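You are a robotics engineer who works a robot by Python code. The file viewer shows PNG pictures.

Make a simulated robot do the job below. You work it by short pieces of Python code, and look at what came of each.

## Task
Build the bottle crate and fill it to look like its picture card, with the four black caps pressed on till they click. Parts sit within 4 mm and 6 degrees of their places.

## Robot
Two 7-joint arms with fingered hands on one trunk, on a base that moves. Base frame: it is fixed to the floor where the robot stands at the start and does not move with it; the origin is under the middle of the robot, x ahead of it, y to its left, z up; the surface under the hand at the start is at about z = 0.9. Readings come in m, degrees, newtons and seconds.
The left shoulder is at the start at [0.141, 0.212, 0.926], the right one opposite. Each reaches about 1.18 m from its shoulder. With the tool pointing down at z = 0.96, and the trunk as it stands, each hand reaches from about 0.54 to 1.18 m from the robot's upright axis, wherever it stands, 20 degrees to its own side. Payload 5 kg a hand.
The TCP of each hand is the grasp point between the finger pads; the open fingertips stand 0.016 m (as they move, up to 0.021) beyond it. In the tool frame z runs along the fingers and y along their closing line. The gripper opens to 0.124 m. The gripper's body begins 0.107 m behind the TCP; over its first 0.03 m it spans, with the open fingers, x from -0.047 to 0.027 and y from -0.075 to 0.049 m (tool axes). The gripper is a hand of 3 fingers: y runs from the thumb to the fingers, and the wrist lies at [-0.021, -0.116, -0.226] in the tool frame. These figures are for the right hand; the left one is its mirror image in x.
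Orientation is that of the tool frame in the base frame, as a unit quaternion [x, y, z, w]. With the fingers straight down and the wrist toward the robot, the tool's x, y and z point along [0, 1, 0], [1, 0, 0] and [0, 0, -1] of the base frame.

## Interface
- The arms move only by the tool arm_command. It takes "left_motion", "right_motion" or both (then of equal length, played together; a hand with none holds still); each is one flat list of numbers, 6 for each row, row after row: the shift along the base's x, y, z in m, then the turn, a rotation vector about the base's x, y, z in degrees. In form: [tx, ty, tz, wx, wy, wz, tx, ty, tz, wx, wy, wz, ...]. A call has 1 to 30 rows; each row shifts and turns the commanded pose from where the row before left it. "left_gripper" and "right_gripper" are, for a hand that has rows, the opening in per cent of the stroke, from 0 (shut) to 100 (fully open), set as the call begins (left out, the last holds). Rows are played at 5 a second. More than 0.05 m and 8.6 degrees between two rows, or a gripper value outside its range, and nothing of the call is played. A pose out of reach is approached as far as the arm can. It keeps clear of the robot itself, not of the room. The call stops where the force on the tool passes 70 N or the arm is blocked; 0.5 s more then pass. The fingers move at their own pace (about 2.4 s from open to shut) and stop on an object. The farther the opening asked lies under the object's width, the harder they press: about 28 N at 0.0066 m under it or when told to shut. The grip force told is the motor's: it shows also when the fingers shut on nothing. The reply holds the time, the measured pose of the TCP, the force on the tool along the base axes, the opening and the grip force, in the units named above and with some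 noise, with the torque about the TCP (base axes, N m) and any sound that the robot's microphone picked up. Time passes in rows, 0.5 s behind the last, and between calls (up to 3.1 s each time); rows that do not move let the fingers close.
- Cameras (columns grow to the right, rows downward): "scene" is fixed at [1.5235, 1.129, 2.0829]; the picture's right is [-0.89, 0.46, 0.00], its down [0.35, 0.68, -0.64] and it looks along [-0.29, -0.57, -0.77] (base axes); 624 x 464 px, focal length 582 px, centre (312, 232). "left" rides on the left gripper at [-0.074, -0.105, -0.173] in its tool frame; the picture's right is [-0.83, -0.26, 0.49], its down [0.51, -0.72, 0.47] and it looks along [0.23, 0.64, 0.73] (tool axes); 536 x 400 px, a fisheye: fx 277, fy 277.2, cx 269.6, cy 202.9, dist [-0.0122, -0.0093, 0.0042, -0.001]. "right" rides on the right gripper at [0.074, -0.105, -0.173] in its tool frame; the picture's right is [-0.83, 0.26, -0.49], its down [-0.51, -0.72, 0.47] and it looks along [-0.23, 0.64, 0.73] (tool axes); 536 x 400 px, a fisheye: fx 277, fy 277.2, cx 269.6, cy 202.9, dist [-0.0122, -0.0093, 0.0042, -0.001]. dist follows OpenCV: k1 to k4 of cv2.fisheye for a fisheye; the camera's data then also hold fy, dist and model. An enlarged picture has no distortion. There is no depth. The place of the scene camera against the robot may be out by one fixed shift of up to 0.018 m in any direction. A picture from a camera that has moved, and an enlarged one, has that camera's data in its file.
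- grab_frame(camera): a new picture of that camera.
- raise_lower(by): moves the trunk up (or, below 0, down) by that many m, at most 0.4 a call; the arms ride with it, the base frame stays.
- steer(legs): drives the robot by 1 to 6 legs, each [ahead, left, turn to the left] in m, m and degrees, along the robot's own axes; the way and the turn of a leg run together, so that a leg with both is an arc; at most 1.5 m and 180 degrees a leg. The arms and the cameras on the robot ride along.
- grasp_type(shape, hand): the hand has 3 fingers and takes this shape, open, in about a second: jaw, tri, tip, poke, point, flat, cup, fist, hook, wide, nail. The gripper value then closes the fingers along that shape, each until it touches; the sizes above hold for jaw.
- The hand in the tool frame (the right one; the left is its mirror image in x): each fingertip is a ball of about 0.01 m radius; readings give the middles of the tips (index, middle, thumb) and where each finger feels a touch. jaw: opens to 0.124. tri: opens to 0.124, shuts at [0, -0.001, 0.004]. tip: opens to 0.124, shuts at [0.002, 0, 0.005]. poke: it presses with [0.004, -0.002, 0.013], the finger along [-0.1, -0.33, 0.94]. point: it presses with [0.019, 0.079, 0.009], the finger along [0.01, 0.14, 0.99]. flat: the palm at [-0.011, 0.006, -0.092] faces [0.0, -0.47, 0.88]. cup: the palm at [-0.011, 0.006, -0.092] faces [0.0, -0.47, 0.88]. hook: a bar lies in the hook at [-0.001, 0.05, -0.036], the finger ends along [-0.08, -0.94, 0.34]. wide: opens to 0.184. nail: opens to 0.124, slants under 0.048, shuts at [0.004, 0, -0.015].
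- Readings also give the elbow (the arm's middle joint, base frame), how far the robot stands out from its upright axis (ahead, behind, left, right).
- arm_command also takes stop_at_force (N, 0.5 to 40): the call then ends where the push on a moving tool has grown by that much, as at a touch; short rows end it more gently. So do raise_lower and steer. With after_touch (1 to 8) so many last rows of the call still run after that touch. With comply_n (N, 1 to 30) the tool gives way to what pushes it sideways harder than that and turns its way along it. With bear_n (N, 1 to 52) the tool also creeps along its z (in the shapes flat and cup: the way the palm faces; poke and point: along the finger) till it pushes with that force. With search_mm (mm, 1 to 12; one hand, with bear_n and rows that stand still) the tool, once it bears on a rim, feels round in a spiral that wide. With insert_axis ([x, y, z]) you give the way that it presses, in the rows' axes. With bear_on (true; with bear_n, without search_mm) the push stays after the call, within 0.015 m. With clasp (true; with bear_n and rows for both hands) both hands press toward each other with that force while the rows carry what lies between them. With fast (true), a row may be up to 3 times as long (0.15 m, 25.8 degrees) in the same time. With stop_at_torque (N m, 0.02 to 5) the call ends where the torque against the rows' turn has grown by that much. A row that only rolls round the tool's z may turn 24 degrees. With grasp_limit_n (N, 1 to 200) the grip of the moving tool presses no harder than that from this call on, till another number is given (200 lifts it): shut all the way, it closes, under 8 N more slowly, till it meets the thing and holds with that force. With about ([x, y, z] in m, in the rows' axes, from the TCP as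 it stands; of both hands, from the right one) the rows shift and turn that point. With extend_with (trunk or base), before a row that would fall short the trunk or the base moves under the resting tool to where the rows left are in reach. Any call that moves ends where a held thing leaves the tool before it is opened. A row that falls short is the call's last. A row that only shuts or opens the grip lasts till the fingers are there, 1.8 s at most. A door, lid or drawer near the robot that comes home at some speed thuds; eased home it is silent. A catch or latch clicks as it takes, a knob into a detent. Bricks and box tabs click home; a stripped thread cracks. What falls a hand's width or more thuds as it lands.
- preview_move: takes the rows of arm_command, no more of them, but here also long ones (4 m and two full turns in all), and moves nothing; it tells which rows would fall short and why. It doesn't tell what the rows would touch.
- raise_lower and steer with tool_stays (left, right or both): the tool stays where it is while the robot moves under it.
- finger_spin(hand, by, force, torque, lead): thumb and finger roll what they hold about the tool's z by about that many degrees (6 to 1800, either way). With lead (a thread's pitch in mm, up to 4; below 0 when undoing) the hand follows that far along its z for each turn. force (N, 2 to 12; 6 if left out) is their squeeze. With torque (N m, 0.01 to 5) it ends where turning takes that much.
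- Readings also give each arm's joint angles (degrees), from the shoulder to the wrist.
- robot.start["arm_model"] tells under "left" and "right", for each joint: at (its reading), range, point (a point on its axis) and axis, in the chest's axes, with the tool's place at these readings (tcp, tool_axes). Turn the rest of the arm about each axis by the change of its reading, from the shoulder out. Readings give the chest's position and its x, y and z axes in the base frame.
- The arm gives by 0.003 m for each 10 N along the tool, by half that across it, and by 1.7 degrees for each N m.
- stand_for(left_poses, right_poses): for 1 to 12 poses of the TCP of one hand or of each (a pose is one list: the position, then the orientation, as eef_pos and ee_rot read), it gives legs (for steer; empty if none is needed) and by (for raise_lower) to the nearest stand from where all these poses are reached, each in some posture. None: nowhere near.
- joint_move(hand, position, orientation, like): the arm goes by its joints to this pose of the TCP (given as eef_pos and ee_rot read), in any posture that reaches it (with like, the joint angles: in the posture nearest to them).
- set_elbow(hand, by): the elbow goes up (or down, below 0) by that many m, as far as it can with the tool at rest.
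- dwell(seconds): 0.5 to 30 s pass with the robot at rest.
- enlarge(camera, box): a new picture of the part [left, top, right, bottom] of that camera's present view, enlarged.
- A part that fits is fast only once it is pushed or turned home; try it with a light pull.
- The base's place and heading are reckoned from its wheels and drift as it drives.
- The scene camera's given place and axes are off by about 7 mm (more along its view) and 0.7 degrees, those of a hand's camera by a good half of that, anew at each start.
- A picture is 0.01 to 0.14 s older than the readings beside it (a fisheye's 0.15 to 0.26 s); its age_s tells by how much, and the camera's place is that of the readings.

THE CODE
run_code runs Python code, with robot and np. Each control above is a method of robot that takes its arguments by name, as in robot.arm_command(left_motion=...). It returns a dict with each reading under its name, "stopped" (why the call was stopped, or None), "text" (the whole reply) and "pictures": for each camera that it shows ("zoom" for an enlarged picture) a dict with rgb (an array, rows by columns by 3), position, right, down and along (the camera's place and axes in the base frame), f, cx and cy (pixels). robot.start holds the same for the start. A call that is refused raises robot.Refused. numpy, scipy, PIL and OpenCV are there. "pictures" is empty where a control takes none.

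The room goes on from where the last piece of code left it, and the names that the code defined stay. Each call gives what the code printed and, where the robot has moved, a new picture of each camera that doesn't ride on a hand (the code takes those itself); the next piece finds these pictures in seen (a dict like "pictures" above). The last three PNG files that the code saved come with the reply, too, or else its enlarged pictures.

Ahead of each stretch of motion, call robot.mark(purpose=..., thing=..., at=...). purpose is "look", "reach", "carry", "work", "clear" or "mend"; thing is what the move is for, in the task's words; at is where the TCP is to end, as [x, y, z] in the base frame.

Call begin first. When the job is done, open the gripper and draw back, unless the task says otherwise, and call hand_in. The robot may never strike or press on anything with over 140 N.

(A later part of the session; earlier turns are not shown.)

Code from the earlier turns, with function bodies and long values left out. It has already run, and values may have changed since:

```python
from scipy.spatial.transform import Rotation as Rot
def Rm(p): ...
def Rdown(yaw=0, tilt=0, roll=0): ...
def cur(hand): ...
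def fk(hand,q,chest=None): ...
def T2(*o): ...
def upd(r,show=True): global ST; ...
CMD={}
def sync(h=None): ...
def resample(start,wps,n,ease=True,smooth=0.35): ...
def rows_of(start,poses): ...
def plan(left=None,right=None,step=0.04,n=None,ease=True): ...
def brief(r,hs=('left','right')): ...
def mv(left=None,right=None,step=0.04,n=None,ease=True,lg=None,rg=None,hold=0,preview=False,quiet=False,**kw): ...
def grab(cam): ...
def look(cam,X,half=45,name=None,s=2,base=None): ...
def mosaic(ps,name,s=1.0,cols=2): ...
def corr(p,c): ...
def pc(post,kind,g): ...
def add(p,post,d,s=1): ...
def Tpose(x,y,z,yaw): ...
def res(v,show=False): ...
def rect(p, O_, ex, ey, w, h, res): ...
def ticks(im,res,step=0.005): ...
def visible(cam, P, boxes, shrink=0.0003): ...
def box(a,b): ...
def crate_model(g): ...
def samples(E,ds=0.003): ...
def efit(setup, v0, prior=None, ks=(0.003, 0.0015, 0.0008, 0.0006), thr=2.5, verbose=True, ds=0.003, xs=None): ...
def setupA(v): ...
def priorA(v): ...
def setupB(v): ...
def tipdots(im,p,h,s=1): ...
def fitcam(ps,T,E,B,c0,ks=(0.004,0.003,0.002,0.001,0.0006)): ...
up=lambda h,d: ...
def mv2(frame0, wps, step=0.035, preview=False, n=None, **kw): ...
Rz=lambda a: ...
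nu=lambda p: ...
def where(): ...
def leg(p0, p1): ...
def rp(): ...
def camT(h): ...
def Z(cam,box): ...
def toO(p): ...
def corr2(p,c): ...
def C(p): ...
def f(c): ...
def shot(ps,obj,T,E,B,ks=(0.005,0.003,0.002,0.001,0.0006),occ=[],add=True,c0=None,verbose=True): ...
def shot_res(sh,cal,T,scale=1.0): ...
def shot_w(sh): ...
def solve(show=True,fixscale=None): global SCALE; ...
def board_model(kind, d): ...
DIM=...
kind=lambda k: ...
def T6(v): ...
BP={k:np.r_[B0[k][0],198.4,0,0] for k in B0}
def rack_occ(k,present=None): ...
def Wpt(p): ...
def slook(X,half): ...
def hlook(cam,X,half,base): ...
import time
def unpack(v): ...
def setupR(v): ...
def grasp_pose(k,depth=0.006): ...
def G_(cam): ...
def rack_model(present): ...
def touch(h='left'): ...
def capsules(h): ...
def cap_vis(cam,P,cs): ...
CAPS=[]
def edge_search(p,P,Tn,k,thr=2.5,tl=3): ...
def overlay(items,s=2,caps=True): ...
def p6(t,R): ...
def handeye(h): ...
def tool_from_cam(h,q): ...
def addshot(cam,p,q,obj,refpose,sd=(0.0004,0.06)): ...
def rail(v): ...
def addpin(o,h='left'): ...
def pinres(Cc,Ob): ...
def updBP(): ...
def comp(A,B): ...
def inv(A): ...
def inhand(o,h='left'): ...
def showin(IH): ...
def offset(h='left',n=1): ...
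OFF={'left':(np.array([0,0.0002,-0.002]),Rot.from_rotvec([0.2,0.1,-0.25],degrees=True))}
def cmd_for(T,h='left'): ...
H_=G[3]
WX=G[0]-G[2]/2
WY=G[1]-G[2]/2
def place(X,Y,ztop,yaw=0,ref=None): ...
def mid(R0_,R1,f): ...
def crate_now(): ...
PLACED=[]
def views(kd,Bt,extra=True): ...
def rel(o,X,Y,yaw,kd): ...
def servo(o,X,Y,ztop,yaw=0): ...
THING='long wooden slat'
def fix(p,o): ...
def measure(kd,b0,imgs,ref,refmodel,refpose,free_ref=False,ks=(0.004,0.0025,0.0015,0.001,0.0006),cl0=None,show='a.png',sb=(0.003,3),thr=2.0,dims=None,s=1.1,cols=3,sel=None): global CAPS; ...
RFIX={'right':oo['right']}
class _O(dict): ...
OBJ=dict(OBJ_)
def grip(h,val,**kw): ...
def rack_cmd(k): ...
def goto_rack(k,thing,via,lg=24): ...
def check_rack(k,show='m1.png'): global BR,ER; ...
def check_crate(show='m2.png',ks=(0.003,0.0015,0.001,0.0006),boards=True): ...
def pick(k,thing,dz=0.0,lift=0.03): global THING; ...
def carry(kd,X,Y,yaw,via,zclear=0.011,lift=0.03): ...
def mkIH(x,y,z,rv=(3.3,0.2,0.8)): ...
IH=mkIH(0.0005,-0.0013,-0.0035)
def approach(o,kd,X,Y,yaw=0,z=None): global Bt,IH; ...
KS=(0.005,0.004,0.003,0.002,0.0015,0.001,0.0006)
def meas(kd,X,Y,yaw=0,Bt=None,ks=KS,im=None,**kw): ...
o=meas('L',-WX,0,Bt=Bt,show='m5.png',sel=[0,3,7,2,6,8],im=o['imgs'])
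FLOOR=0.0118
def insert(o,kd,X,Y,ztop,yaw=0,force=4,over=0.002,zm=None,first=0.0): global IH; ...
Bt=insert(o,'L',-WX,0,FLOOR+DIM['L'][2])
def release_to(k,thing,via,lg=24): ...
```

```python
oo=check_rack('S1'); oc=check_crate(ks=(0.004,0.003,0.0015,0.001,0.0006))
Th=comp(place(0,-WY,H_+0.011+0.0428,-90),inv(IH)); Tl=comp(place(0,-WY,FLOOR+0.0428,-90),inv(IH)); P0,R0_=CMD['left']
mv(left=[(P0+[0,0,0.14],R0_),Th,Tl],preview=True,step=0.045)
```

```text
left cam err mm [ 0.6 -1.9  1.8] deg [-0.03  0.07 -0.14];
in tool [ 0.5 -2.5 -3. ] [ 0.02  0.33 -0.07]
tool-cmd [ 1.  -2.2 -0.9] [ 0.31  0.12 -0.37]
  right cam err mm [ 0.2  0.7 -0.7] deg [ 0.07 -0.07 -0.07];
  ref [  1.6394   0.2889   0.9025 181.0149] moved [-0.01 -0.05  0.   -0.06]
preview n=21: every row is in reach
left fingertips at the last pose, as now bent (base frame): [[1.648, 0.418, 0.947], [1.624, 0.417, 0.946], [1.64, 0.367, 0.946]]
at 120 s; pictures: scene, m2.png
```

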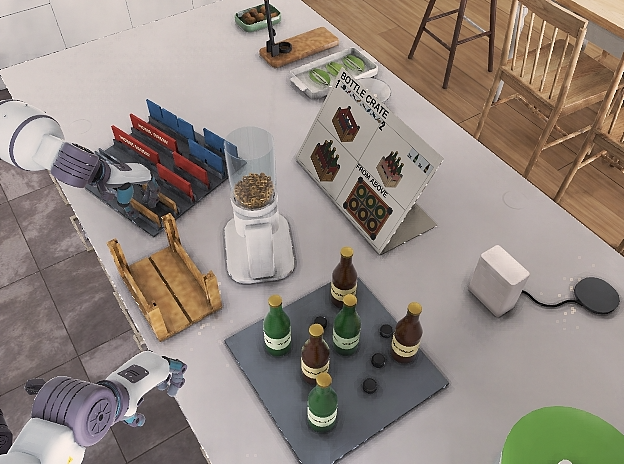

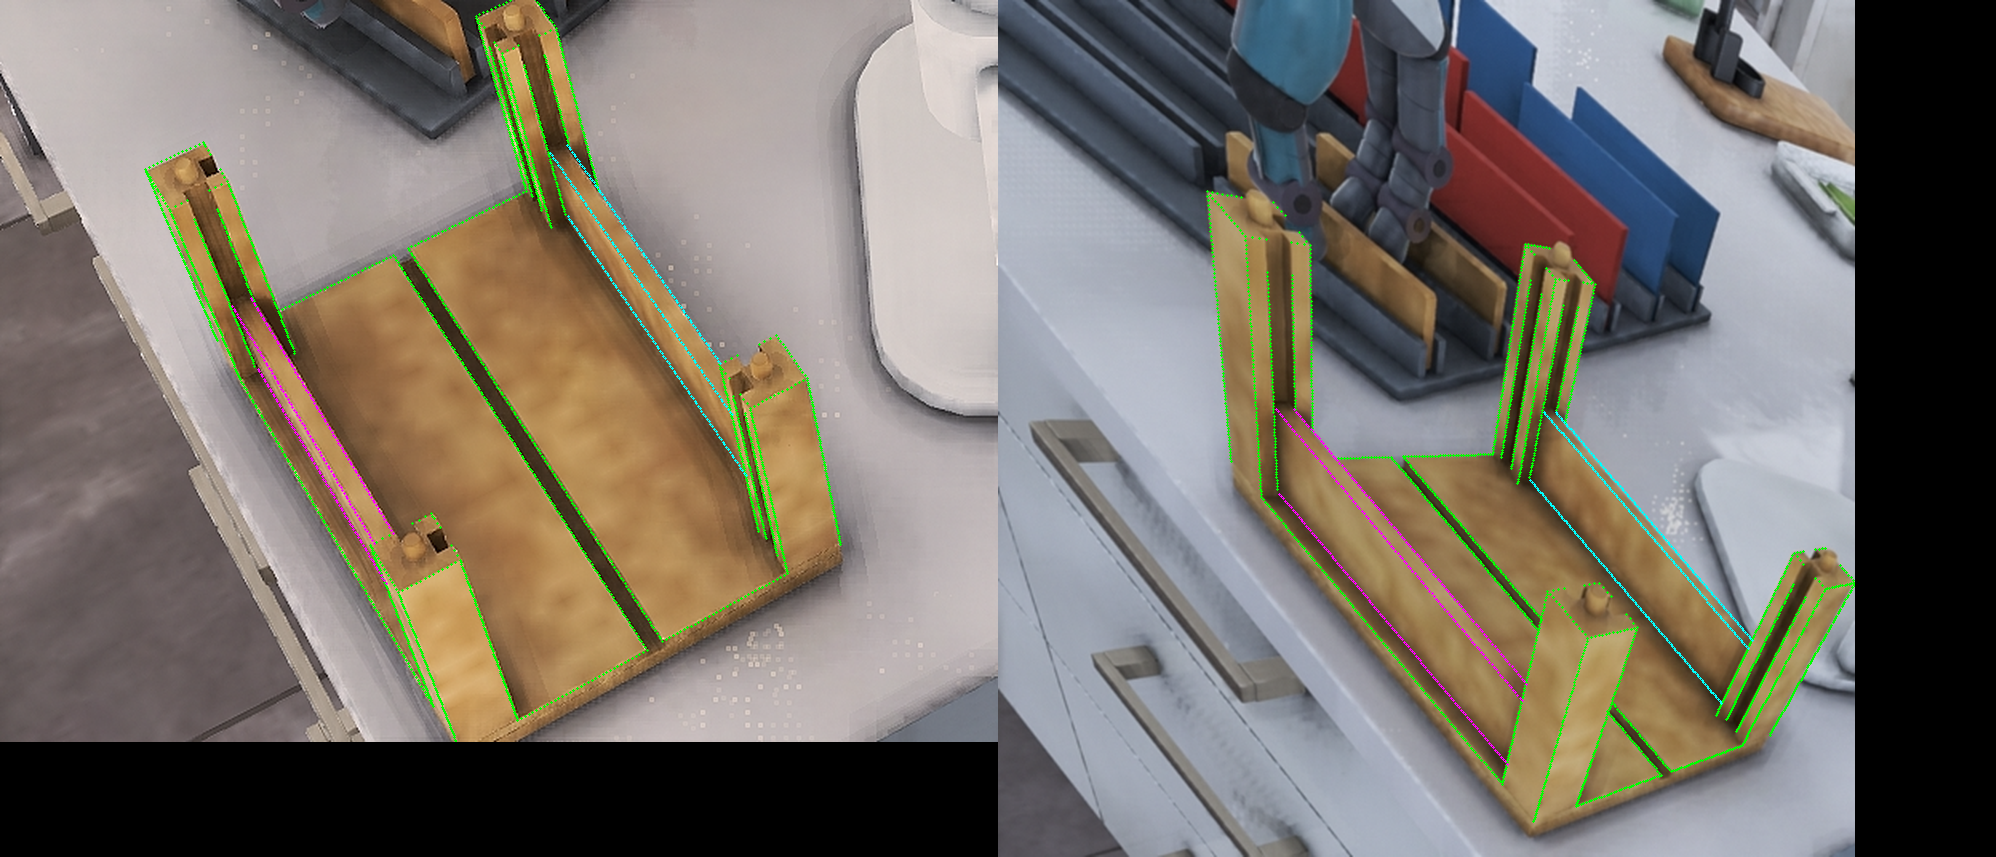

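```python
pick('S1','short wooden slat',dz=-0.0005)
IH=mkIH(0.001,-0.001,-0.004,(3.3,0.5,0))
r=carry('S',0,-WY,-90,lambda P0,T:[(P0+[0.005,0.005,0.085],0.05),([1.62,0.09,T[2]+0.025],0.3),([1.64,0.25,T[2]+0.03],0.75),(T+[0,-0.03,0.025],1)])
```

```text
t=121.9 stopped=None
 left p=[1.5938, 0.0389, 0.9451] F=[-1.2, 0.2, 0.1] T=[-0.02, 0.03, -0.07] w=0.0021 g=26.2 q=[97.1, 53.7, -86.3, 120.0, 40.2, -83.6, 87.2] elb=[1.921, -0.3355, 1.205]
  * left_mean force: [-1.4, 0.25, -0.05]
  * left_touch: [[-0.0058, 0.0015, 0.0039], [0.0151, 0.0008, 0.0056], [0.0, -0.0068, 0.0033]]
  * right_mean force: [0.09, 0.21, -0.05]
  * left joints allow a turn about the tool's z of: [240.0, -90.0]
t=123.6 stopped=None
 left p=[1.5949, 0.0382, 0.9752] F=[-0.4, -0.1, 0.3] T=[-0.02, 0.01, 0.0] w=0.0021 g=26.3 q=[99.8, 54.1, -85.4, 121.0, 43.2, -85.4, 86.4] elb=[1.9235, -0.3347, 1.2158]
  * left_touch: [[-0.0063, 0.0019, 0.004], [0.0161, 0.001, 0.0046], [0.0013, -0.0067, 0.0033]]
  * left joints allow a turn about the tool's z of: [240.0, -90.0]
t=128.3 stopped=None
 left p=[1.6387, 0.3932, 1.0748] F=[-0.2, 0.0, -0.1] T=[0.02, 0.01, 0.05] w=0.002 g=26.3 q=[104.5, 25.4, -78.7, 100.3, 95.6, -60.1, -17.2] elb=[1.7768, -0.1442, 1.2278]
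  * left_touch: [[-0.0062, 0.0017, 0.0042], [0.0156, 0.0014, 0.0048], [0.0006, -0.0075, 0.0028]]
  * left joints allow a turn about the tool's z of: [160.0, -180.0]
at 128 s; pictures: scene
```

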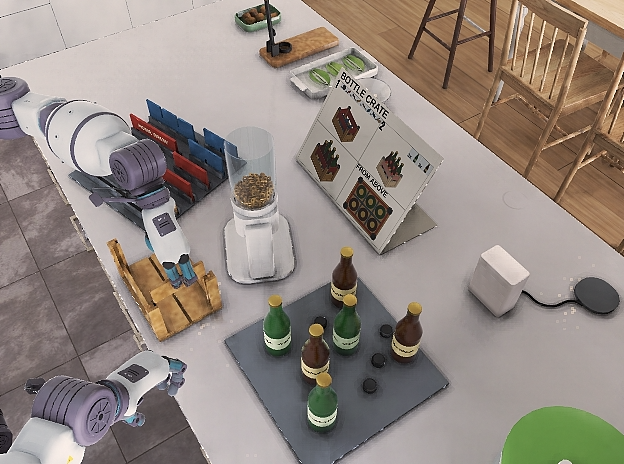

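```python
o=meas('S',0,-WY,-90,show='m3.png',sel=[0,2,3,4,6,7])
```

```text
left cam err mm [-0.7  2.   2.4] deg [-0.16 -0.11 -0.14];  right cam err mm [ 0.4  0.9 -1.2] deg [ 0.08 -0.11 -0.13];
  ref [  1.6393   0.2889   0.9025 180.9566] moved [-0.05 -0.04  0.   -0.06]
  left cam err mm [-0.6  0.1  0.3] deg [ 0.   -0.1  -0.04];  right cam err mm [ 0.2  1.2 -1.4] deg [ 0.06 -0.12 -0.12];
  board [ 1.6366  0.3916  1.0803 93.8485 -2.0311 -0.205 ] sd [0.03 0.05 0.06] [0.04 0.05 0.05] []
  ref [  1.6393   0.2891   0.9025 180.9525] moved [-0.05  0.16  0.   -0.  ]
  crate moved [-0.1   0.12  0.   -0.06]
rel: bottom ends (mm)  [array([ -3.15,   0.79, 134.83]), array([  3.12,   0.95, 135.28])] rot [-0.15 -2.04  2.89]
in tool [ 1.6 -2.2 -4.3] [ 1.1   0.64 -2.45]
tool-cmd [ 0.7 -0.2  0.1] [-0.15 -0.29  0.11]  reading-cmd [ 1.1 -1.  -1.3] [ 0.13 -0.05  0.11]
at 128 s; pictures: m3.png
```

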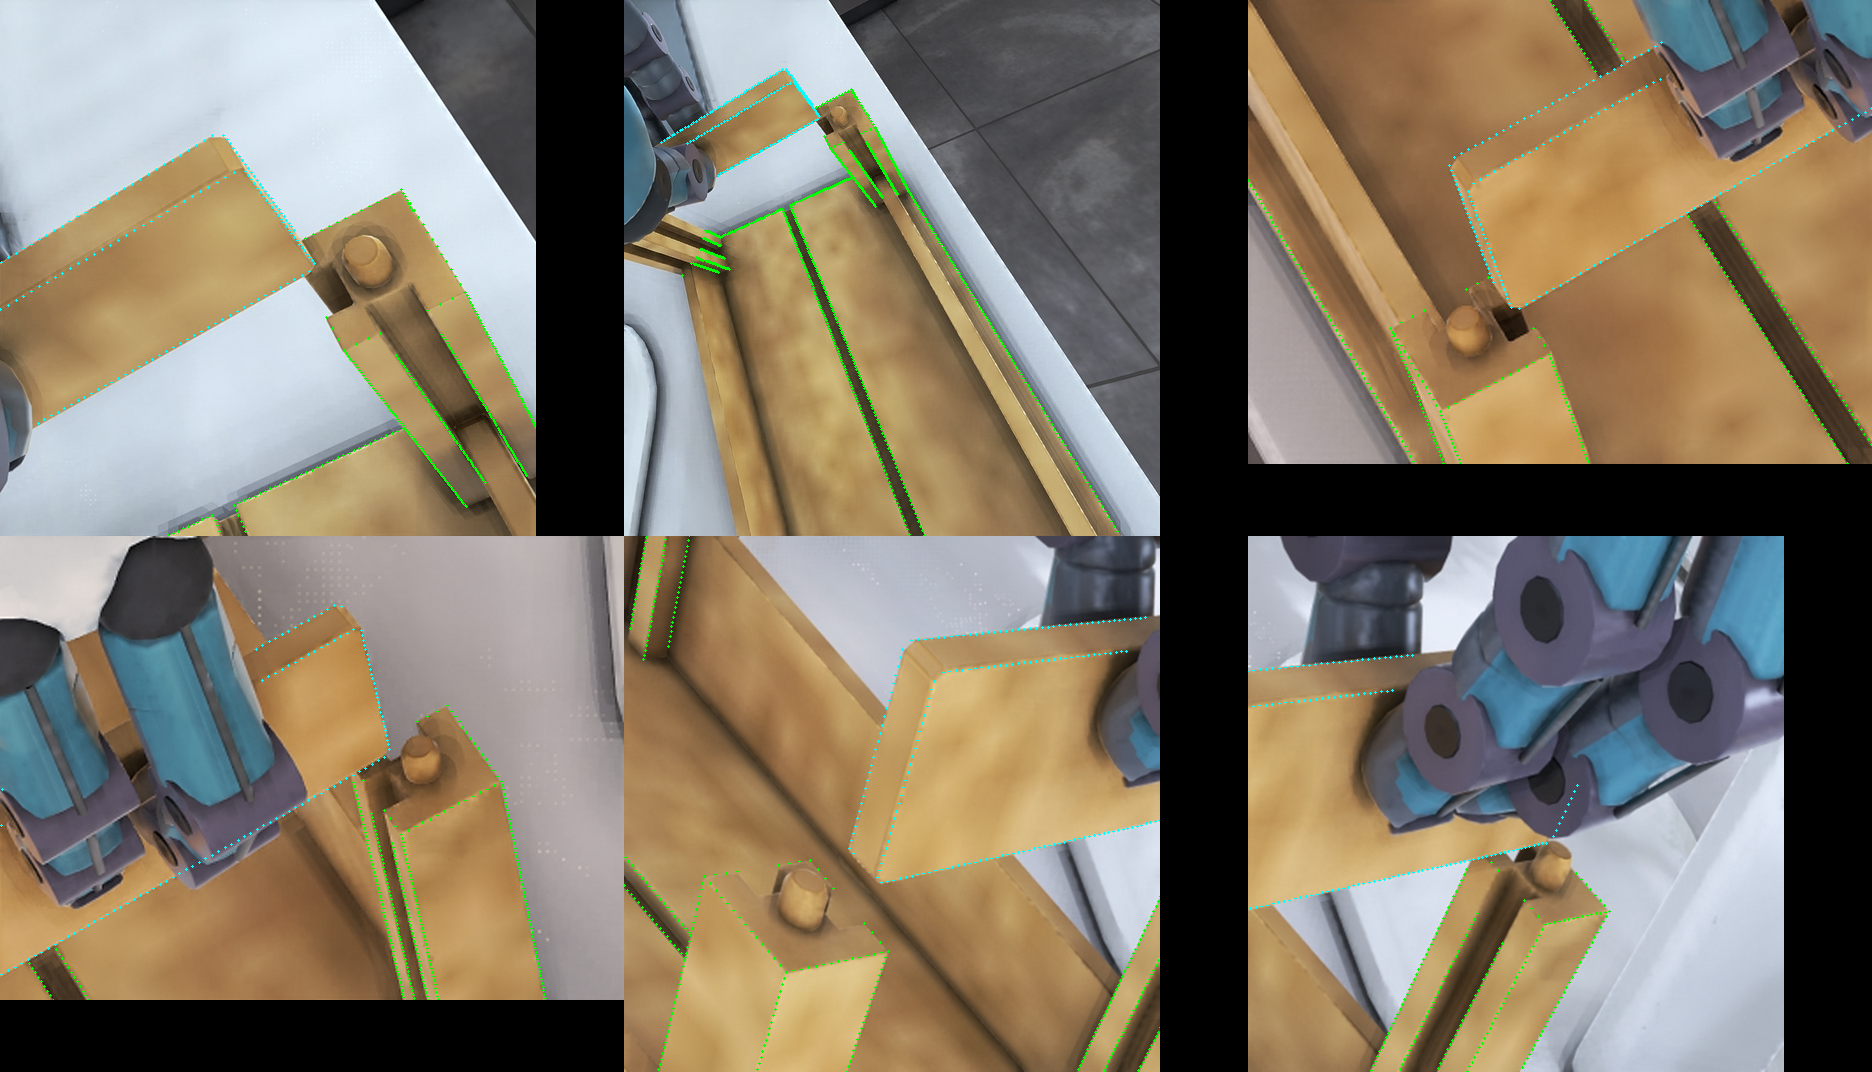

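```python
r=approach(o,'S',0,-WY,-90)
```

```text
t=129.3 stopped=None
 left p=[1.6389, 0.3948, 1.0638] F=[0.7, -0.1, 0.4] T=[0.03, -0.01, 0.0] w=0.002 g=26.1 q=[104.4, 23.9, -79.2, 98.6, 96.6, -62.5, -20.4] elb=[1.7732, -0.1311, 1.2274]
  * left_touch: [[-0.0059, 0.0016, 0.0048], [0.0156, 0.0011, 0.0051], [0.0007, -0.0069, 0.0024]]
  * left joints allow a turn about the tool's z of: [150.0, -180.0]
at 129 s; pictures: scene
```

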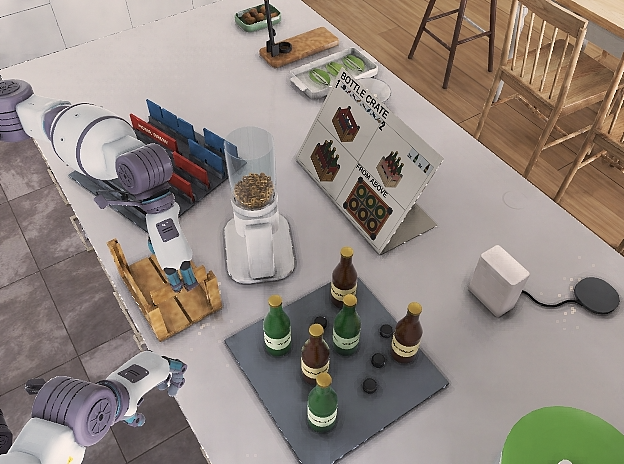

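```python
o=meas('S',0,-WY,-90,show='m4.png',sel=[0,4,6])
```

```text
left cam err mm [-0.1  0.8  1.4] deg [-0.16  0.06 -0.11];  right cam err mm [ 0.5  1.  -0.7] deg [ 0.06 -0.09 -0.11];
  ref [  1.6393   0.2889   0.9025 180.9709] moved [ 0.05 -0.2   0.    0.02]
  left cam err mm [-1.1 -0.1  0.6] deg [ 0.01 -0.19 -0.08];  right cam err mm [ 0.4  1.2 -0.9] deg [ 0.04 -0.1  -0.11];
  board [ 1.6371  0.3939  1.0704 90.8251  0.6419 -0.0132] sd [0.03 0.05 0.05] [0.04 0.05 0.05] []
  ref [  1.6393   0.289    0.9025 180.9682] moved [-0.05  0.17  0.   -0.  ]
  crate moved [-0.   -0.03  0.    0.02]
rel: bottom ends (mm)  [array([  0.51,   0.36, 125.11]), array([  0.2 ,   0.36, 125.14])] rot [-0.01  0.64 -0.14]
in tool [ 1.6 -2.  -4.1] [ 1.63  0.79 -2.46]
tool-cmd [0.3 0.3 0.1] [-0.27 -0.45 -0.01]  reading-cmd [ 0.3 -0.8 -2.4] [-0.23 -0.22  0.25]
at 129 s; pictures: m4.png
```

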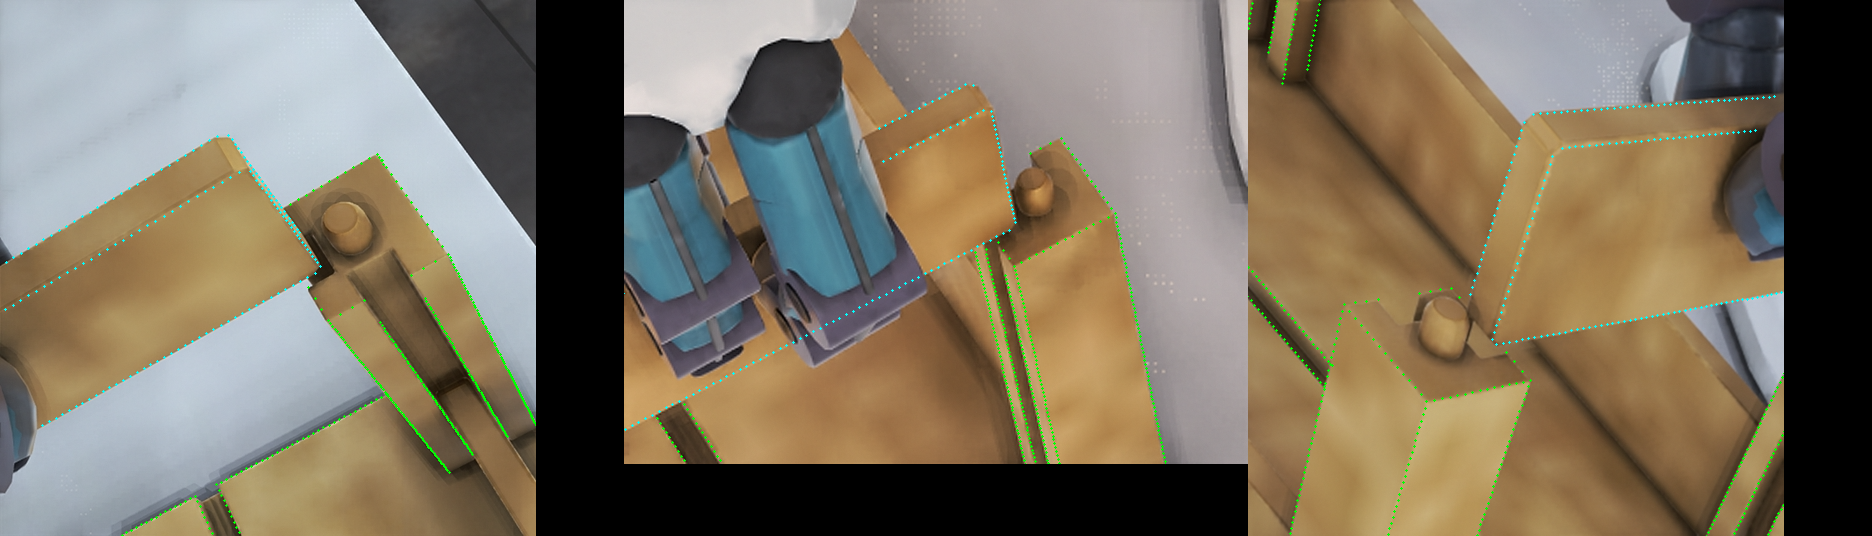

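```python
Bt=insert(o,'S',0,-WY,FLOOR+DIM['S'][2],-90)
```

```text
t=135.3 stopped=stopped in row 26 (left hand): the force on the tool changed by as much as was asked; the commanded pose now lies on the row's line, as far along as the tool got
 left p=[1.6408, 0.3934, 0.9513] F=[-1.8, 0.5, 0.9] T=[0.02, 0.01, 0.04] w=0.0022 g=26.2 q=[96.8, 24.3, -83.0, 97.4, 90.8, -56.1, -24.2] elb=[1.7888, -0.1342, 1.1653]
  * left_touch: [[-0.0096, 0.0011, 0.0043], [0.0161, -0.0003, 0.005], [-0.0007, -0.007, 0.003]]
  * left joints allow a turn about the tool's z of: [160.0, -180.0]
  * stopped in row 26 (left hand): the force on the tool changed by as much as was asked; the commanded pose now lies on the row's line, as far along as the tool got
short of the target by mm 0.5798175872193685
at 135 s; pictures: scene
```

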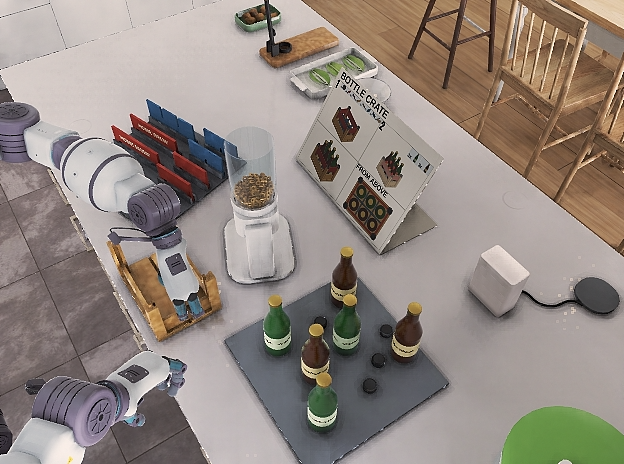

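```python
PLACED.append(('S',0,-WY,FLOOR+DIM['S'][2],-90))
r=release_to('S2','short wooden slat',lambda P0:[(P0+[0,0,0.06],0),(P0+[0,-0.01,0.12],0),([1.61,0.2,1.085],0.55),([1.555,0.06,1.06],0.95)],lg=18)
```

```text
t=136.6 stopped=None
 left p=[1.6411, 0.3935, 0.951] F=[-0.4, 0.2, 1.0] T=[0.0, -0.01, -0.03] w=0.0247 g=0.1 q=[96.7, 24.3, -83.0, 97.4, 90.9, -56.1, -24.2] elb=[1.7866, -0.1369, 1.1662]
  * left_mean force: [-0.2, -0.16, 0.66]
  * right_mean force: [0.0, 0.13, 0.1]
  * left joints allow a turn about the tool's z of: [160.0, -180.0]
t=141.9 stopped=None
 left p=[1.5369, 0.0197, 0.959] F=[0.3, 0.4, 0.1] T=[0.0, 0.02, 0.01] w=0.0246 g=0.1 q=[100.0, 52.1, -86.4, 111.9, 43.5, -79.9, 82.0] elb=[1.9086, -0.3265, 1.2187]
  * left joints allow a turn about the tool's z of: [230.0, -100.0]
t=143.0 stopped=stopped in row 2 (left hand): the force on the tool changed by as much as was asked; the commanded pose now lies on the row's line, as far along as the tool got
 left p=[1.536, 0.0199, 0.9551] F=[1.7, 0.4, 0.4] T=[-0.02, 0.07, -0.01] w=0.0247 g=0.1 q=[99.2, 52.0, -86.2, 111.8, 42.7, -79.7, 82.2] elb=[1.9093, -0.3259, 1.2126]
  * left_touch: [-, [0.0161, 0.0583, -0.0206], -]
  * left joints allow a turn about the tool's z of: [230.0, -100.0]
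  * stopped in row 2 (left hand): the force on the tool changed by as much as was asked; the commanded pose now lies on the row's line, as far along as the tool got
at 143 s; pictures: scene
```

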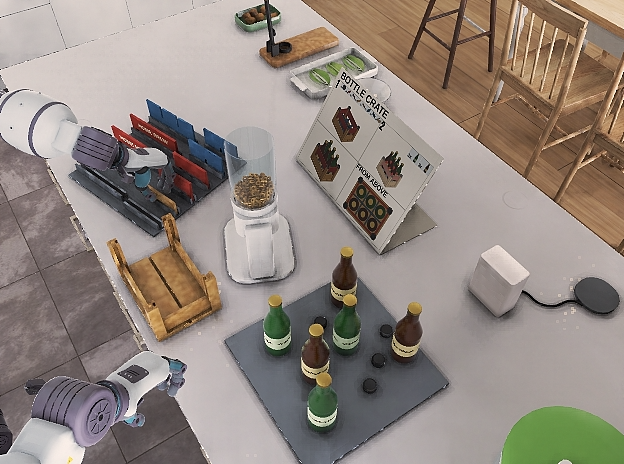

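```python
oo=check_rack('S2'); oc=check_crate(ks=(0.004,0.003,0.0015,0.001,0.0006))
```

```text
left cam err mm [-0.3 -1.5 -1.4] deg [0.01 0.17 0.17];
in tool [-0.4 -2.6  4.3] [0.34 0.14 0.35]
tool-cmd [ 0.7 -2.1 -1.2] [-0.02  0.11  0.17]
  right cam err mm [ 0.2  0.6 -0.6] deg [ 0.06 -0.06 -0.04];
  ref [  1.64     0.288    0.9025 180.6765] moved [ 0.75 -1.    0.   -0.29]
at 143 s; pictures: m2.png
```

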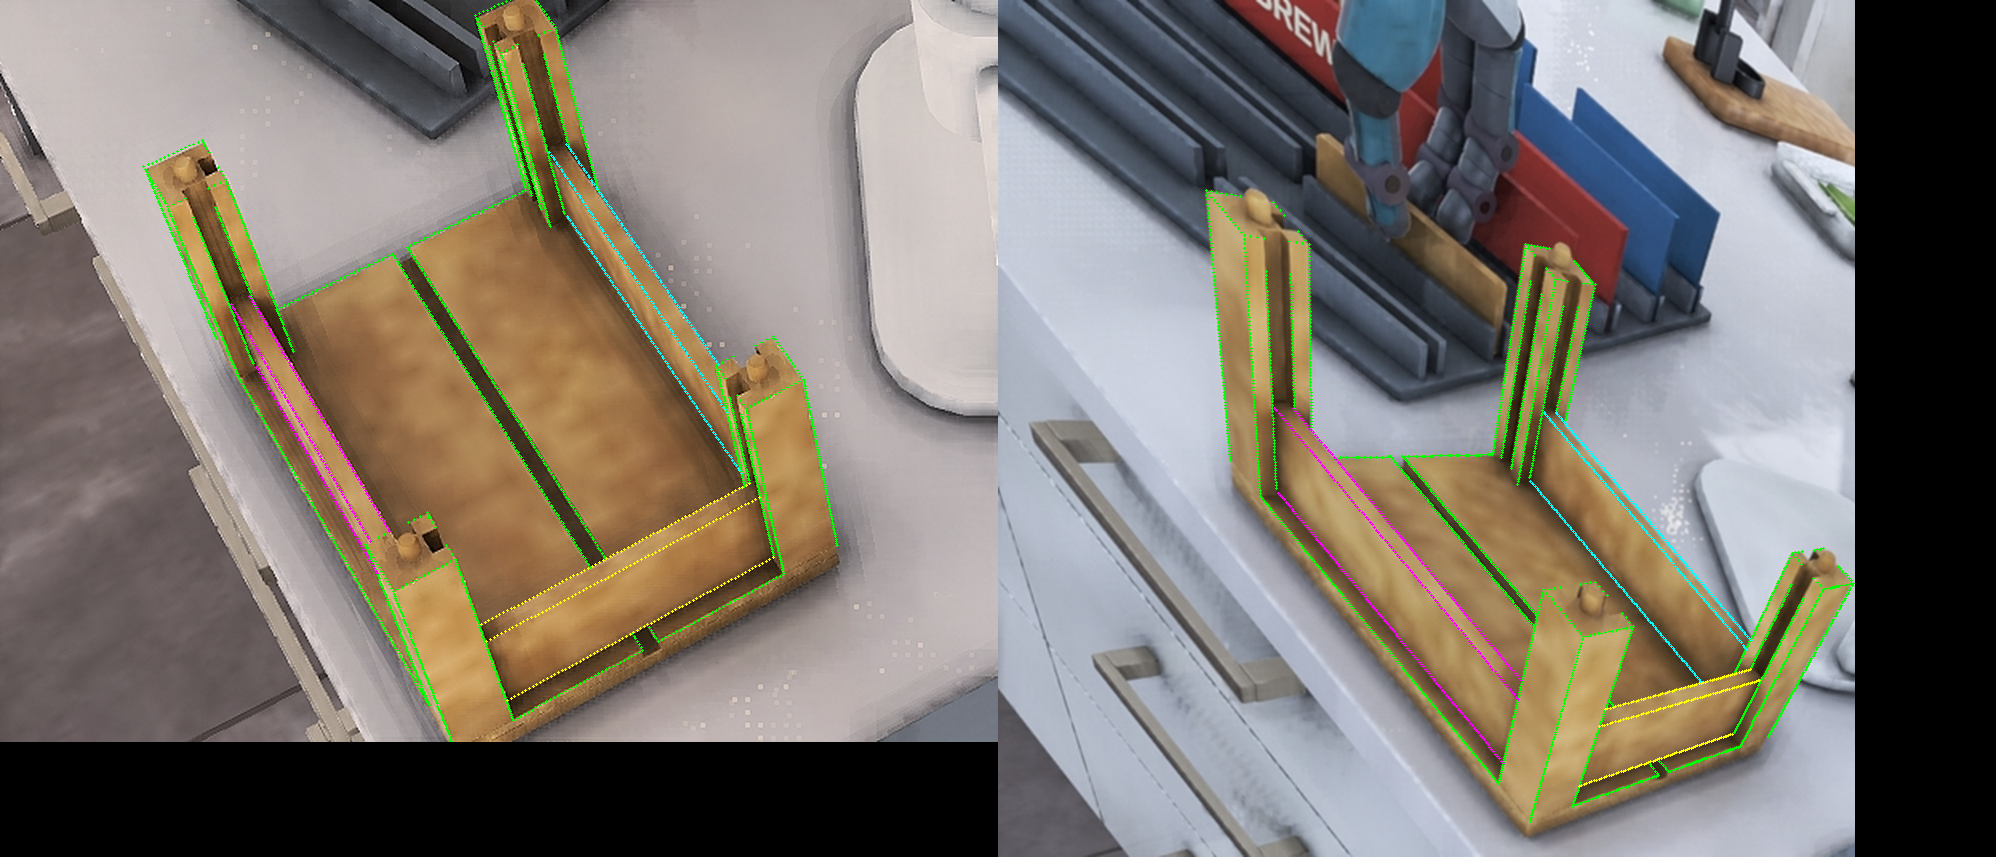

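```python
robot.mark(purpose='mend',thing='short wooden slat',at=list(map(float,BP['S2'][:3])))
P0,R0_=CMD['left']; Rt=Rdown(BP['S2'][3]+0.3,7)
P1=P0+R0_.apply([0,-0.002,0])
r=mv(left=(P1,Rt),n=2,hold=1,lg=11,ease=False)
r=mv(left=(P1-[0,0,0.0072],Rt),n=3,ease=False,stop_at_force=3)
```

```text
t=144.1 stopped=None
 left p=[1.5387, 0.0207, 0.9547] F=[0.2, 0.1, -0.3] T=[-0.04, -0.01, -0.01] w=0.0146 g=0.0 q=[97.9, 52.6, -87.1, 115.2, 34.0, -80.5, 86.2] elb=[1.9129, -0.3295, 1.2026]
  * left_touch: [[-0.0076, 0.0048, 0.0032], [0.0146, 0.0051, 0.0038], [-0.0011, -0.0023, 0.0032]]
  * left joints allow a turn about the tool's z of: [240.0, -90.0]
t=145.0 stopped=None
 left p=[1.5399, 0.0206, 0.9458] F=[0.2, 0.4, 0.5] T=[-0.02, 0.0, 0.0] w=0.0144 g=0.0 q=[97.2, 52.6, -87.3, 115.1, 33.3, -80.1, 86.5] elb=[1.9153, -0.3304, 1.2023]
  * left joints allow a turn about the tool's z of: [240.0, -90.0]
at 145 s; pictures: scene
```

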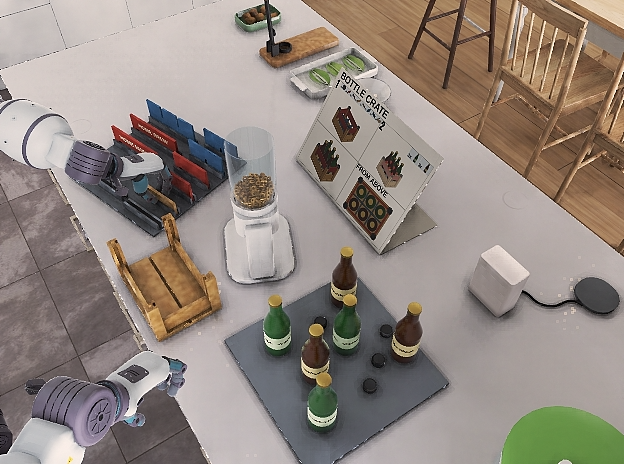

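```python
pick('S2','short wooden slat')
IH=mkIH(0.001,-0.0005,-0.004,(5,0.5,-1))
r=carry('S',0,WY,-90,lambda P0,T:[(P0+[0.008,0.003,0.085],0.05),([1.58,0.07,T[2]+0.025],0.5),(T+[-0.01,-0.03,0.025],1)])
```

```text
t=146.1 stopped=None
 left p=[1.5399, 0.0205, 0.946] F=[0.6, -0.4, -0.7] T=[-0.02, -0.02, -0.05] w=0.0027 g=25.8 q=[97.2, 52.6, -87.3, 115.1, 33.3, -80.1, 86.5] elb=[1.9153, -0.3304, 1.2023]
  * left_mean force: [-0.2, 0.24, 0.23]
  * left_touch: [[-0.0079, 0.003, 0.0044], [0.0156, 0.0039, 0.004], [-0.0005, -0.0043, 0.0038]]
  * right_mean force: [0.18, -0.17, -0.03]
  * left joints allow a turn about the tool's z of: [240.0, -90.0]
t=147.7 stopped=None
 left p=[1.539, 0.0193, 0.9774] F=[-0.6, -0.7, 0.0] T=[-0.02, 0.0, 0.02] w=0.0015 g=26.2 q=[99.9, 53.0, -86.6, 116.1, 36.1, -81.7, 85.4] elb=[1.9147, -0.329, 1.2161]
  * left_touch: [[-0.0106, 0.0041, 0.0037], [0.0159, 0.0044, 0.0044], [-0.0011, -0.0029, 0.0036]]
  * left joints allow a turn about the tool's z of: [240.0, -90.0]
t=152.4 stopped=None
 left p=[1.6419, 0.1848, 1.075] F=[-0.5, -0.2, 0.7] T=[0.0, -0.01, 0.0] w=0.0017 g=25.9 q=[103.9, 48.1, -77.9, 107.5, 109.9, -62.1, -36.2] elb=[1.879, -0.302, 1.2387]
  * left_touch: [[-0.0101, 0.003, 0.004], [0.0144, 0.0025, 0.0051], [-0.0006, -0.005, 0.0043]]
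  * left joints allow a turn about the tool's z of: [150.0, -180.0]
at 152 s; pictures: scene
```

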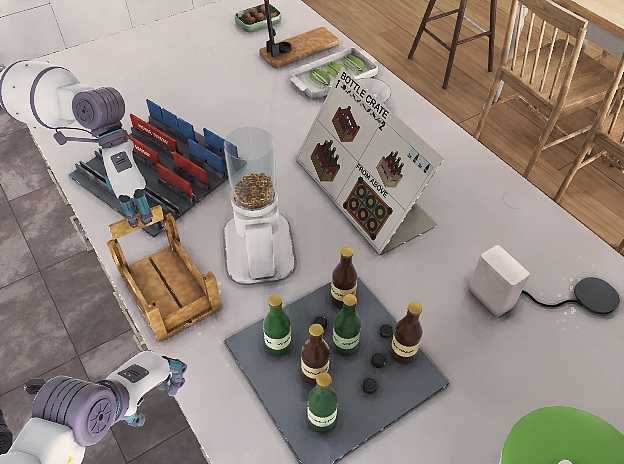

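```python
o=meas('S',0,WY,-90,show='m3.png',sel=[0,2,3,4,6,7])
```

```text
left cam err mm [ 0.1 -2.5  2.4] deg [ 0.54 -0.02  0.07];  right cam err mm [ 0.2  1.1 -0.8] deg [ 0.04 -0.08 -0.07];
  ref [  1.6401   0.2884   0.9025 180.6556] moved [ 0.06  0.42  0.   -0.02]
  left cam err mm [0.9 2.  1.6] deg [-0.23  0.13  0.01];  right cam err mm [ 0.2  1.5 -1. ] deg [ 0.05 -0.1  -0.08];
  board [ 1.6442  0.1871  1.0804 89.7261  0.5255 -2.5088] sd [0.03 0.06 0.05] [0.03 0.06 0.04] []
  ref [  1.6403   0.2892   0.9025 180.6486] moved [ 0.21  0.74  0.   -0.01]
  crate moved [ 0.28  1.16  0.   -0.03]
rel: bottom ends (mm)  [array([  2.46,  -4.69, 132.45]), array([  0.51,  -4.55, 137.9 ])] rot [-2.5   0.55 -0.91]
in tool [-1.1  2.1 -0.4] [ 5.62 -1.88  0.13]
tool-cmd [1.8 0.2 3.7] [ 0.09 -0.23  0.04]  reading-cmd [ 0.6 -0.  -1.1] [-0.19 -0.4   0.06]
at 152 s; pictures: m3.png
```

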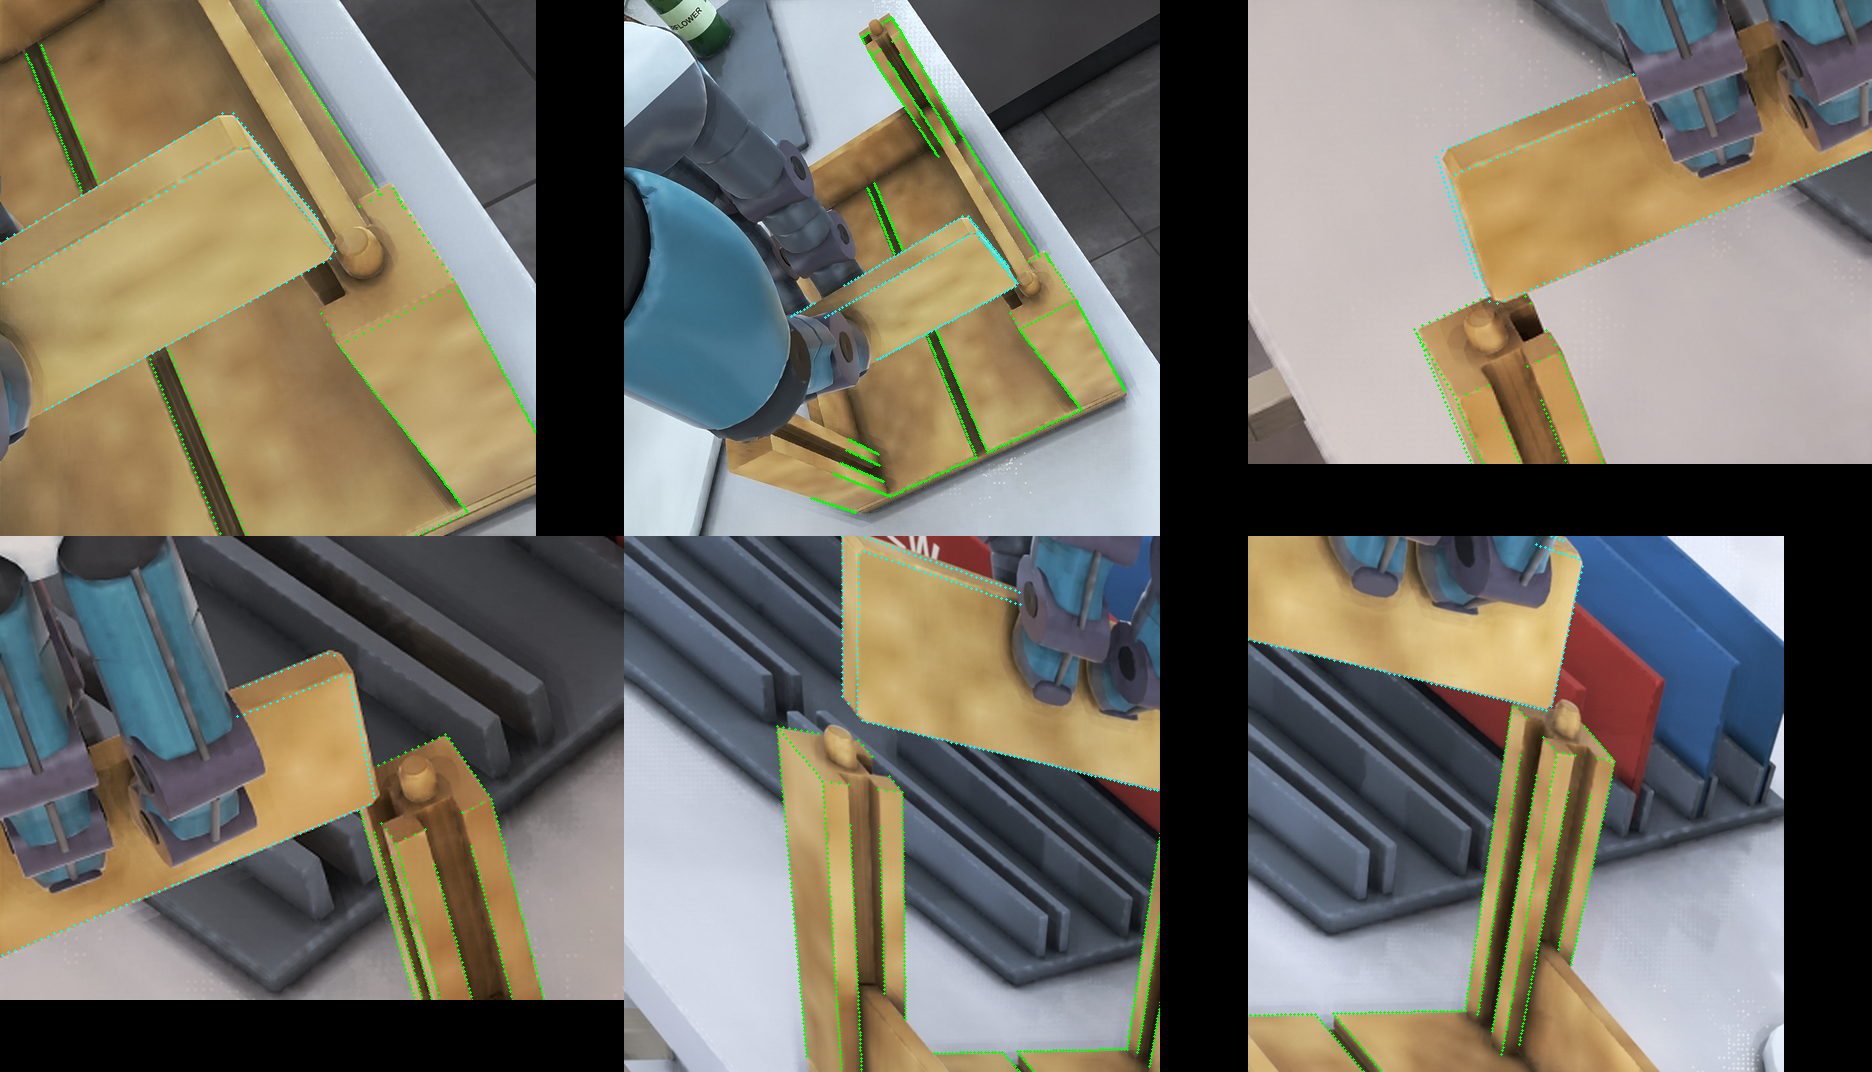

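```python
def measure(kd,b0,imgs,ref,refmodel,refpose,free_ref=False,ks=(0.004,0.0025,0.0015,0.001,0.0006),st0=None,show='a.png',sb=(0.003,3),thr=2.0,dims=None,s=1.1,cols=3,sel=None,verbose=True,model=None):
    global CAPS
    CAPS=capsules('left')+capsules('right')
    Er,Br=refmodel; d0=np.array(DIM[kd]) if kd else None; model=model or board_model
    st={}
    for p in imgs:
        h=p['cam']
        if h not in st:
            q=st0[h] if (st0 and h in st0) else RFIX[h] if (RFIX and h in RFIX) else C(p)
            st[h]={k:q[k] for k in('position','right','down','along')}
    di=dims or []; sl={'left':slice(6,12),'right':slice(12,18),'scene':slice(18,24)}
    v0=np.r_[b0,np.zeros(18),refpose[[0,1,3]],[d0[i] for i in di]]
    M0=model(kd,d0) if kd else None
    def su(v):
        T=T6(v[:6]); Tr=Tpose(v[24],v[25],refpose[2],v[26]); out=[]
        base={h:corr(st[h],v[sl[h]]) for h in st}
        if di:
            d=d0.copy(); d[di]=v[27:]; E,B=model(kd,d)
        elif kd: E,B=M0
        for p in imgs:
            q={**p,**base[p['cam']]}
            out.append((q,Tr,Er,Br,[(T[0],T[1],B)] if kd else [],0.7))
            if kd: out.append((q,T,E,B,[(Tr[0],Tr[1],Br)],1.0))
        return out
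    sg=np.r_[[sb[0]]*3,[sb[1]]*3,[0.0015]*3,[0.002]*3,[0.001]*3,[0.0015]*3,([1e-6]*6 if free_ref else [0.0003]*3+[0.0002]*3),([0.003,0.003,1.0] if free_ref else [1e-7,1e-7,1e-5]),[0.002]*len(di)]
    act=np.ones(len(v0),bool)
    if not kd: act[:6]=False
    for h in sl:
        if h not in st or (h=='scene' and free_ref): act[sl[h]]=False
    if not free_ref: act[24:27]=False
    def full(u):
        v=v0.copy(); v[act]=v0[act]+u*sg[act]; return v
    u=efit(lambda u:su(full(u)),np.zeros(act.sum()),lambda u:u,ks=ks,thr=thr,xs=np.ones(act.sum()),verbose=False)
    v=full(u); sd=np.zeros(len(v)); sd[act]=efit.sd*sg[act]
    its=su(v); n=2 if kd else 1
    if show: mosaic([overlay(its[n*i:n*i+n],s) for i in (sel or range(len(imgs)))],show,1,cols)
    o={'b':v[:6],'ref':np.array([v[24],v[25],refpose[2],v[26]]),'sd':sd,'dims':v[27:]}
    for h in st:
        c=v[sl[h]]; o[h]=corr(st[h],c)
        if verbose: print(' ',h,(Rm(st[h]).T@c[:3]*1e3).round(1),np.degrees(Rm(st[h]).T@c[3:]).round(2),end=';')
    if verbose:
        print()
        if kd: print('  board',o['b'],'sd',(sd[:3]*1e3).round(2),sd[3:6].round(2),o['dims'])
    return o
def fix(p,o): return {**p,**{k:o[p['cam']][k] for k in('position','right','down','along')}} if p['cam'] in o else C(p)
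def track(im=None,ks=(0.005,0.003,0.002,0.001,0.0006)):
    if im is None: im=[slook(OBJ['crate1'][:3]+[0,0,0.06],62)]+[slook(place(sx*WX,sy*WY,0.09)[0],26) for sx,sy in((1,1),(1,-1),(-1,1),(-1,-1))]
    o=measure(None,np.zeros(6),im,'crate1',crate_now(),OBJ['crate1'],free_ref=True,show=None,ks=ks,verbose=False)
    print('  crate',o['ref'],'moved',((o['ref']-OBJ['crate1'])*[1e3,1e3,1e3,1]).round(2)); OBJ['crate1']=o['ref']; return im
def meas(kd,X,Y,yaw=0,Bt=None,ks=KS,im=None,**kw):
    if Bt is None: Bt=comp((CMD['left'][0]+OFF['left'][0],OFF['left'][1]*CMD['left'][1]),IH)
    if im is None: im=views(kd,Bt)
    Eb,Bb=board_model(kd,DIM[kd]); Er,Br=crate_now(); l=comp(inv(Tpose(*OBJ['crate1'])),Bt)
    pts=np.array([l[0]+l[1].apply([a*0.007,b*(DIM[kd][0]/2+0.002),c]) for a in(1,-1) for b in(1,-1) for c in(0.002,-DIM[kd][2]-0.002)])
    Br2=Br+[(pts.min(0),pts.max(0))]
    o0=measure(None,np.zeros(6),im,'crate1',(Er,Br2),OBJ['crate1'],free_ref=True,show=None,ks=(0.005,0.004,0.003,0.002,0.001,0.0006),verbose=False)
    print('  crate moved',((o0['ref']-OBJ['crate1'])*[1e3,1e3,1e3,1]).round(2))
    T=tool_from_cam('left',o0['left']); Bt=comp(T,IH)
    o=measure(kd,p6(*Bt),im,'crate1',(Er,Br),o0['ref'],free_ref=False,s=1.0,ks=ks,st0=o0,**kw); o['imgs']=im
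    if RFIX and 'right' in RFIX: RFIX['right']=o['right']
    o['rel']=rel(o,X,Y,yaw,kd); showin(inhand(o))
    T=tool_from_cam('left',o['left']); print('tool-cmd',((T[0]-CMD['left'][0])*1e3).round(1),(T[1]*CMD['left'][1].inv()).as_rotvec(degrees=True).round(2),' reading-cmd',(offset()[0]*1e3).round(1),offset()[1].as_rotvec(degrees=True).round(2))
    return o
def check_crate(show='m2.png'):
    im=track(); tc=OBJ['crate1'][:3]; Rb_=G_('right'); p=hlook('right',tc+[0,0,0.06],80,Rb_)
    o=measure(None,np.zeros(6),[p],'crate1',crate_now(),OBJ['crate1'],show=None,verbose=False)
    T=Tpose(*OBJ['crate1']); Er,Br=crate_now(); outs=[]
    for q in [C(im[0]),fix(p,o)]:
        its=[(q,T,Er,Br,[],1)]
        for j,(kd,X,Y,zt,yaw) in enumerate(PLACED):
            E,B=board_model(kd,DIM[kd]); its.append((q,place(X,Y,zt,yaw),E,B,[(T[0],T[1],[(lo+0.0008,hi-0.0008) for lo,hi in Br])],1))
        outs.append(overlay(its,1.4))
    if show: mosaic(outs,show,1,2)
IH=inhand(o); t0=time.time()
o=meas('S',0,WY,-90,show='m4.png',sel=[0,2,3,4,6,7],im=o['imgs']); print(time.time()-t0)
```

```text
crate moved [ 0.08  0.31  0.   -0.03]
  left [-0.7  0.4  1. ] [-0.09 -0.13 -0.02];  scene [0.9 2.4 3.1] [-0.02  0.01 -0.01];  right [-0.6  0.4 -0.7] [-0.11 -0.08  0.01];
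  board [ 1.6435  0.1859  1.0802 89.7105  0.4269 -2.6597] sd [0.03 0.07 0.05] [0.03 0.06 0.04] []
rel: bottom ends (mm)  [array([  2.24,  -4.24, 132.08]), array([  0.25,  -4.09, 137.86])] rot [-2.66  0.45 -0.93]
in tool [-1.1  2.2 -0.3] [ 5.67 -1.78  0.11]
tool-cmd [ 1.1 -1.1  3.6] [ 0.23 -0.48  0.01]  reading-cmd [ 0.6 -0.  -1.1] [-0.19 -0.4   0.06]
16.61983036994934
at 152 s; pictures: m4.png
```

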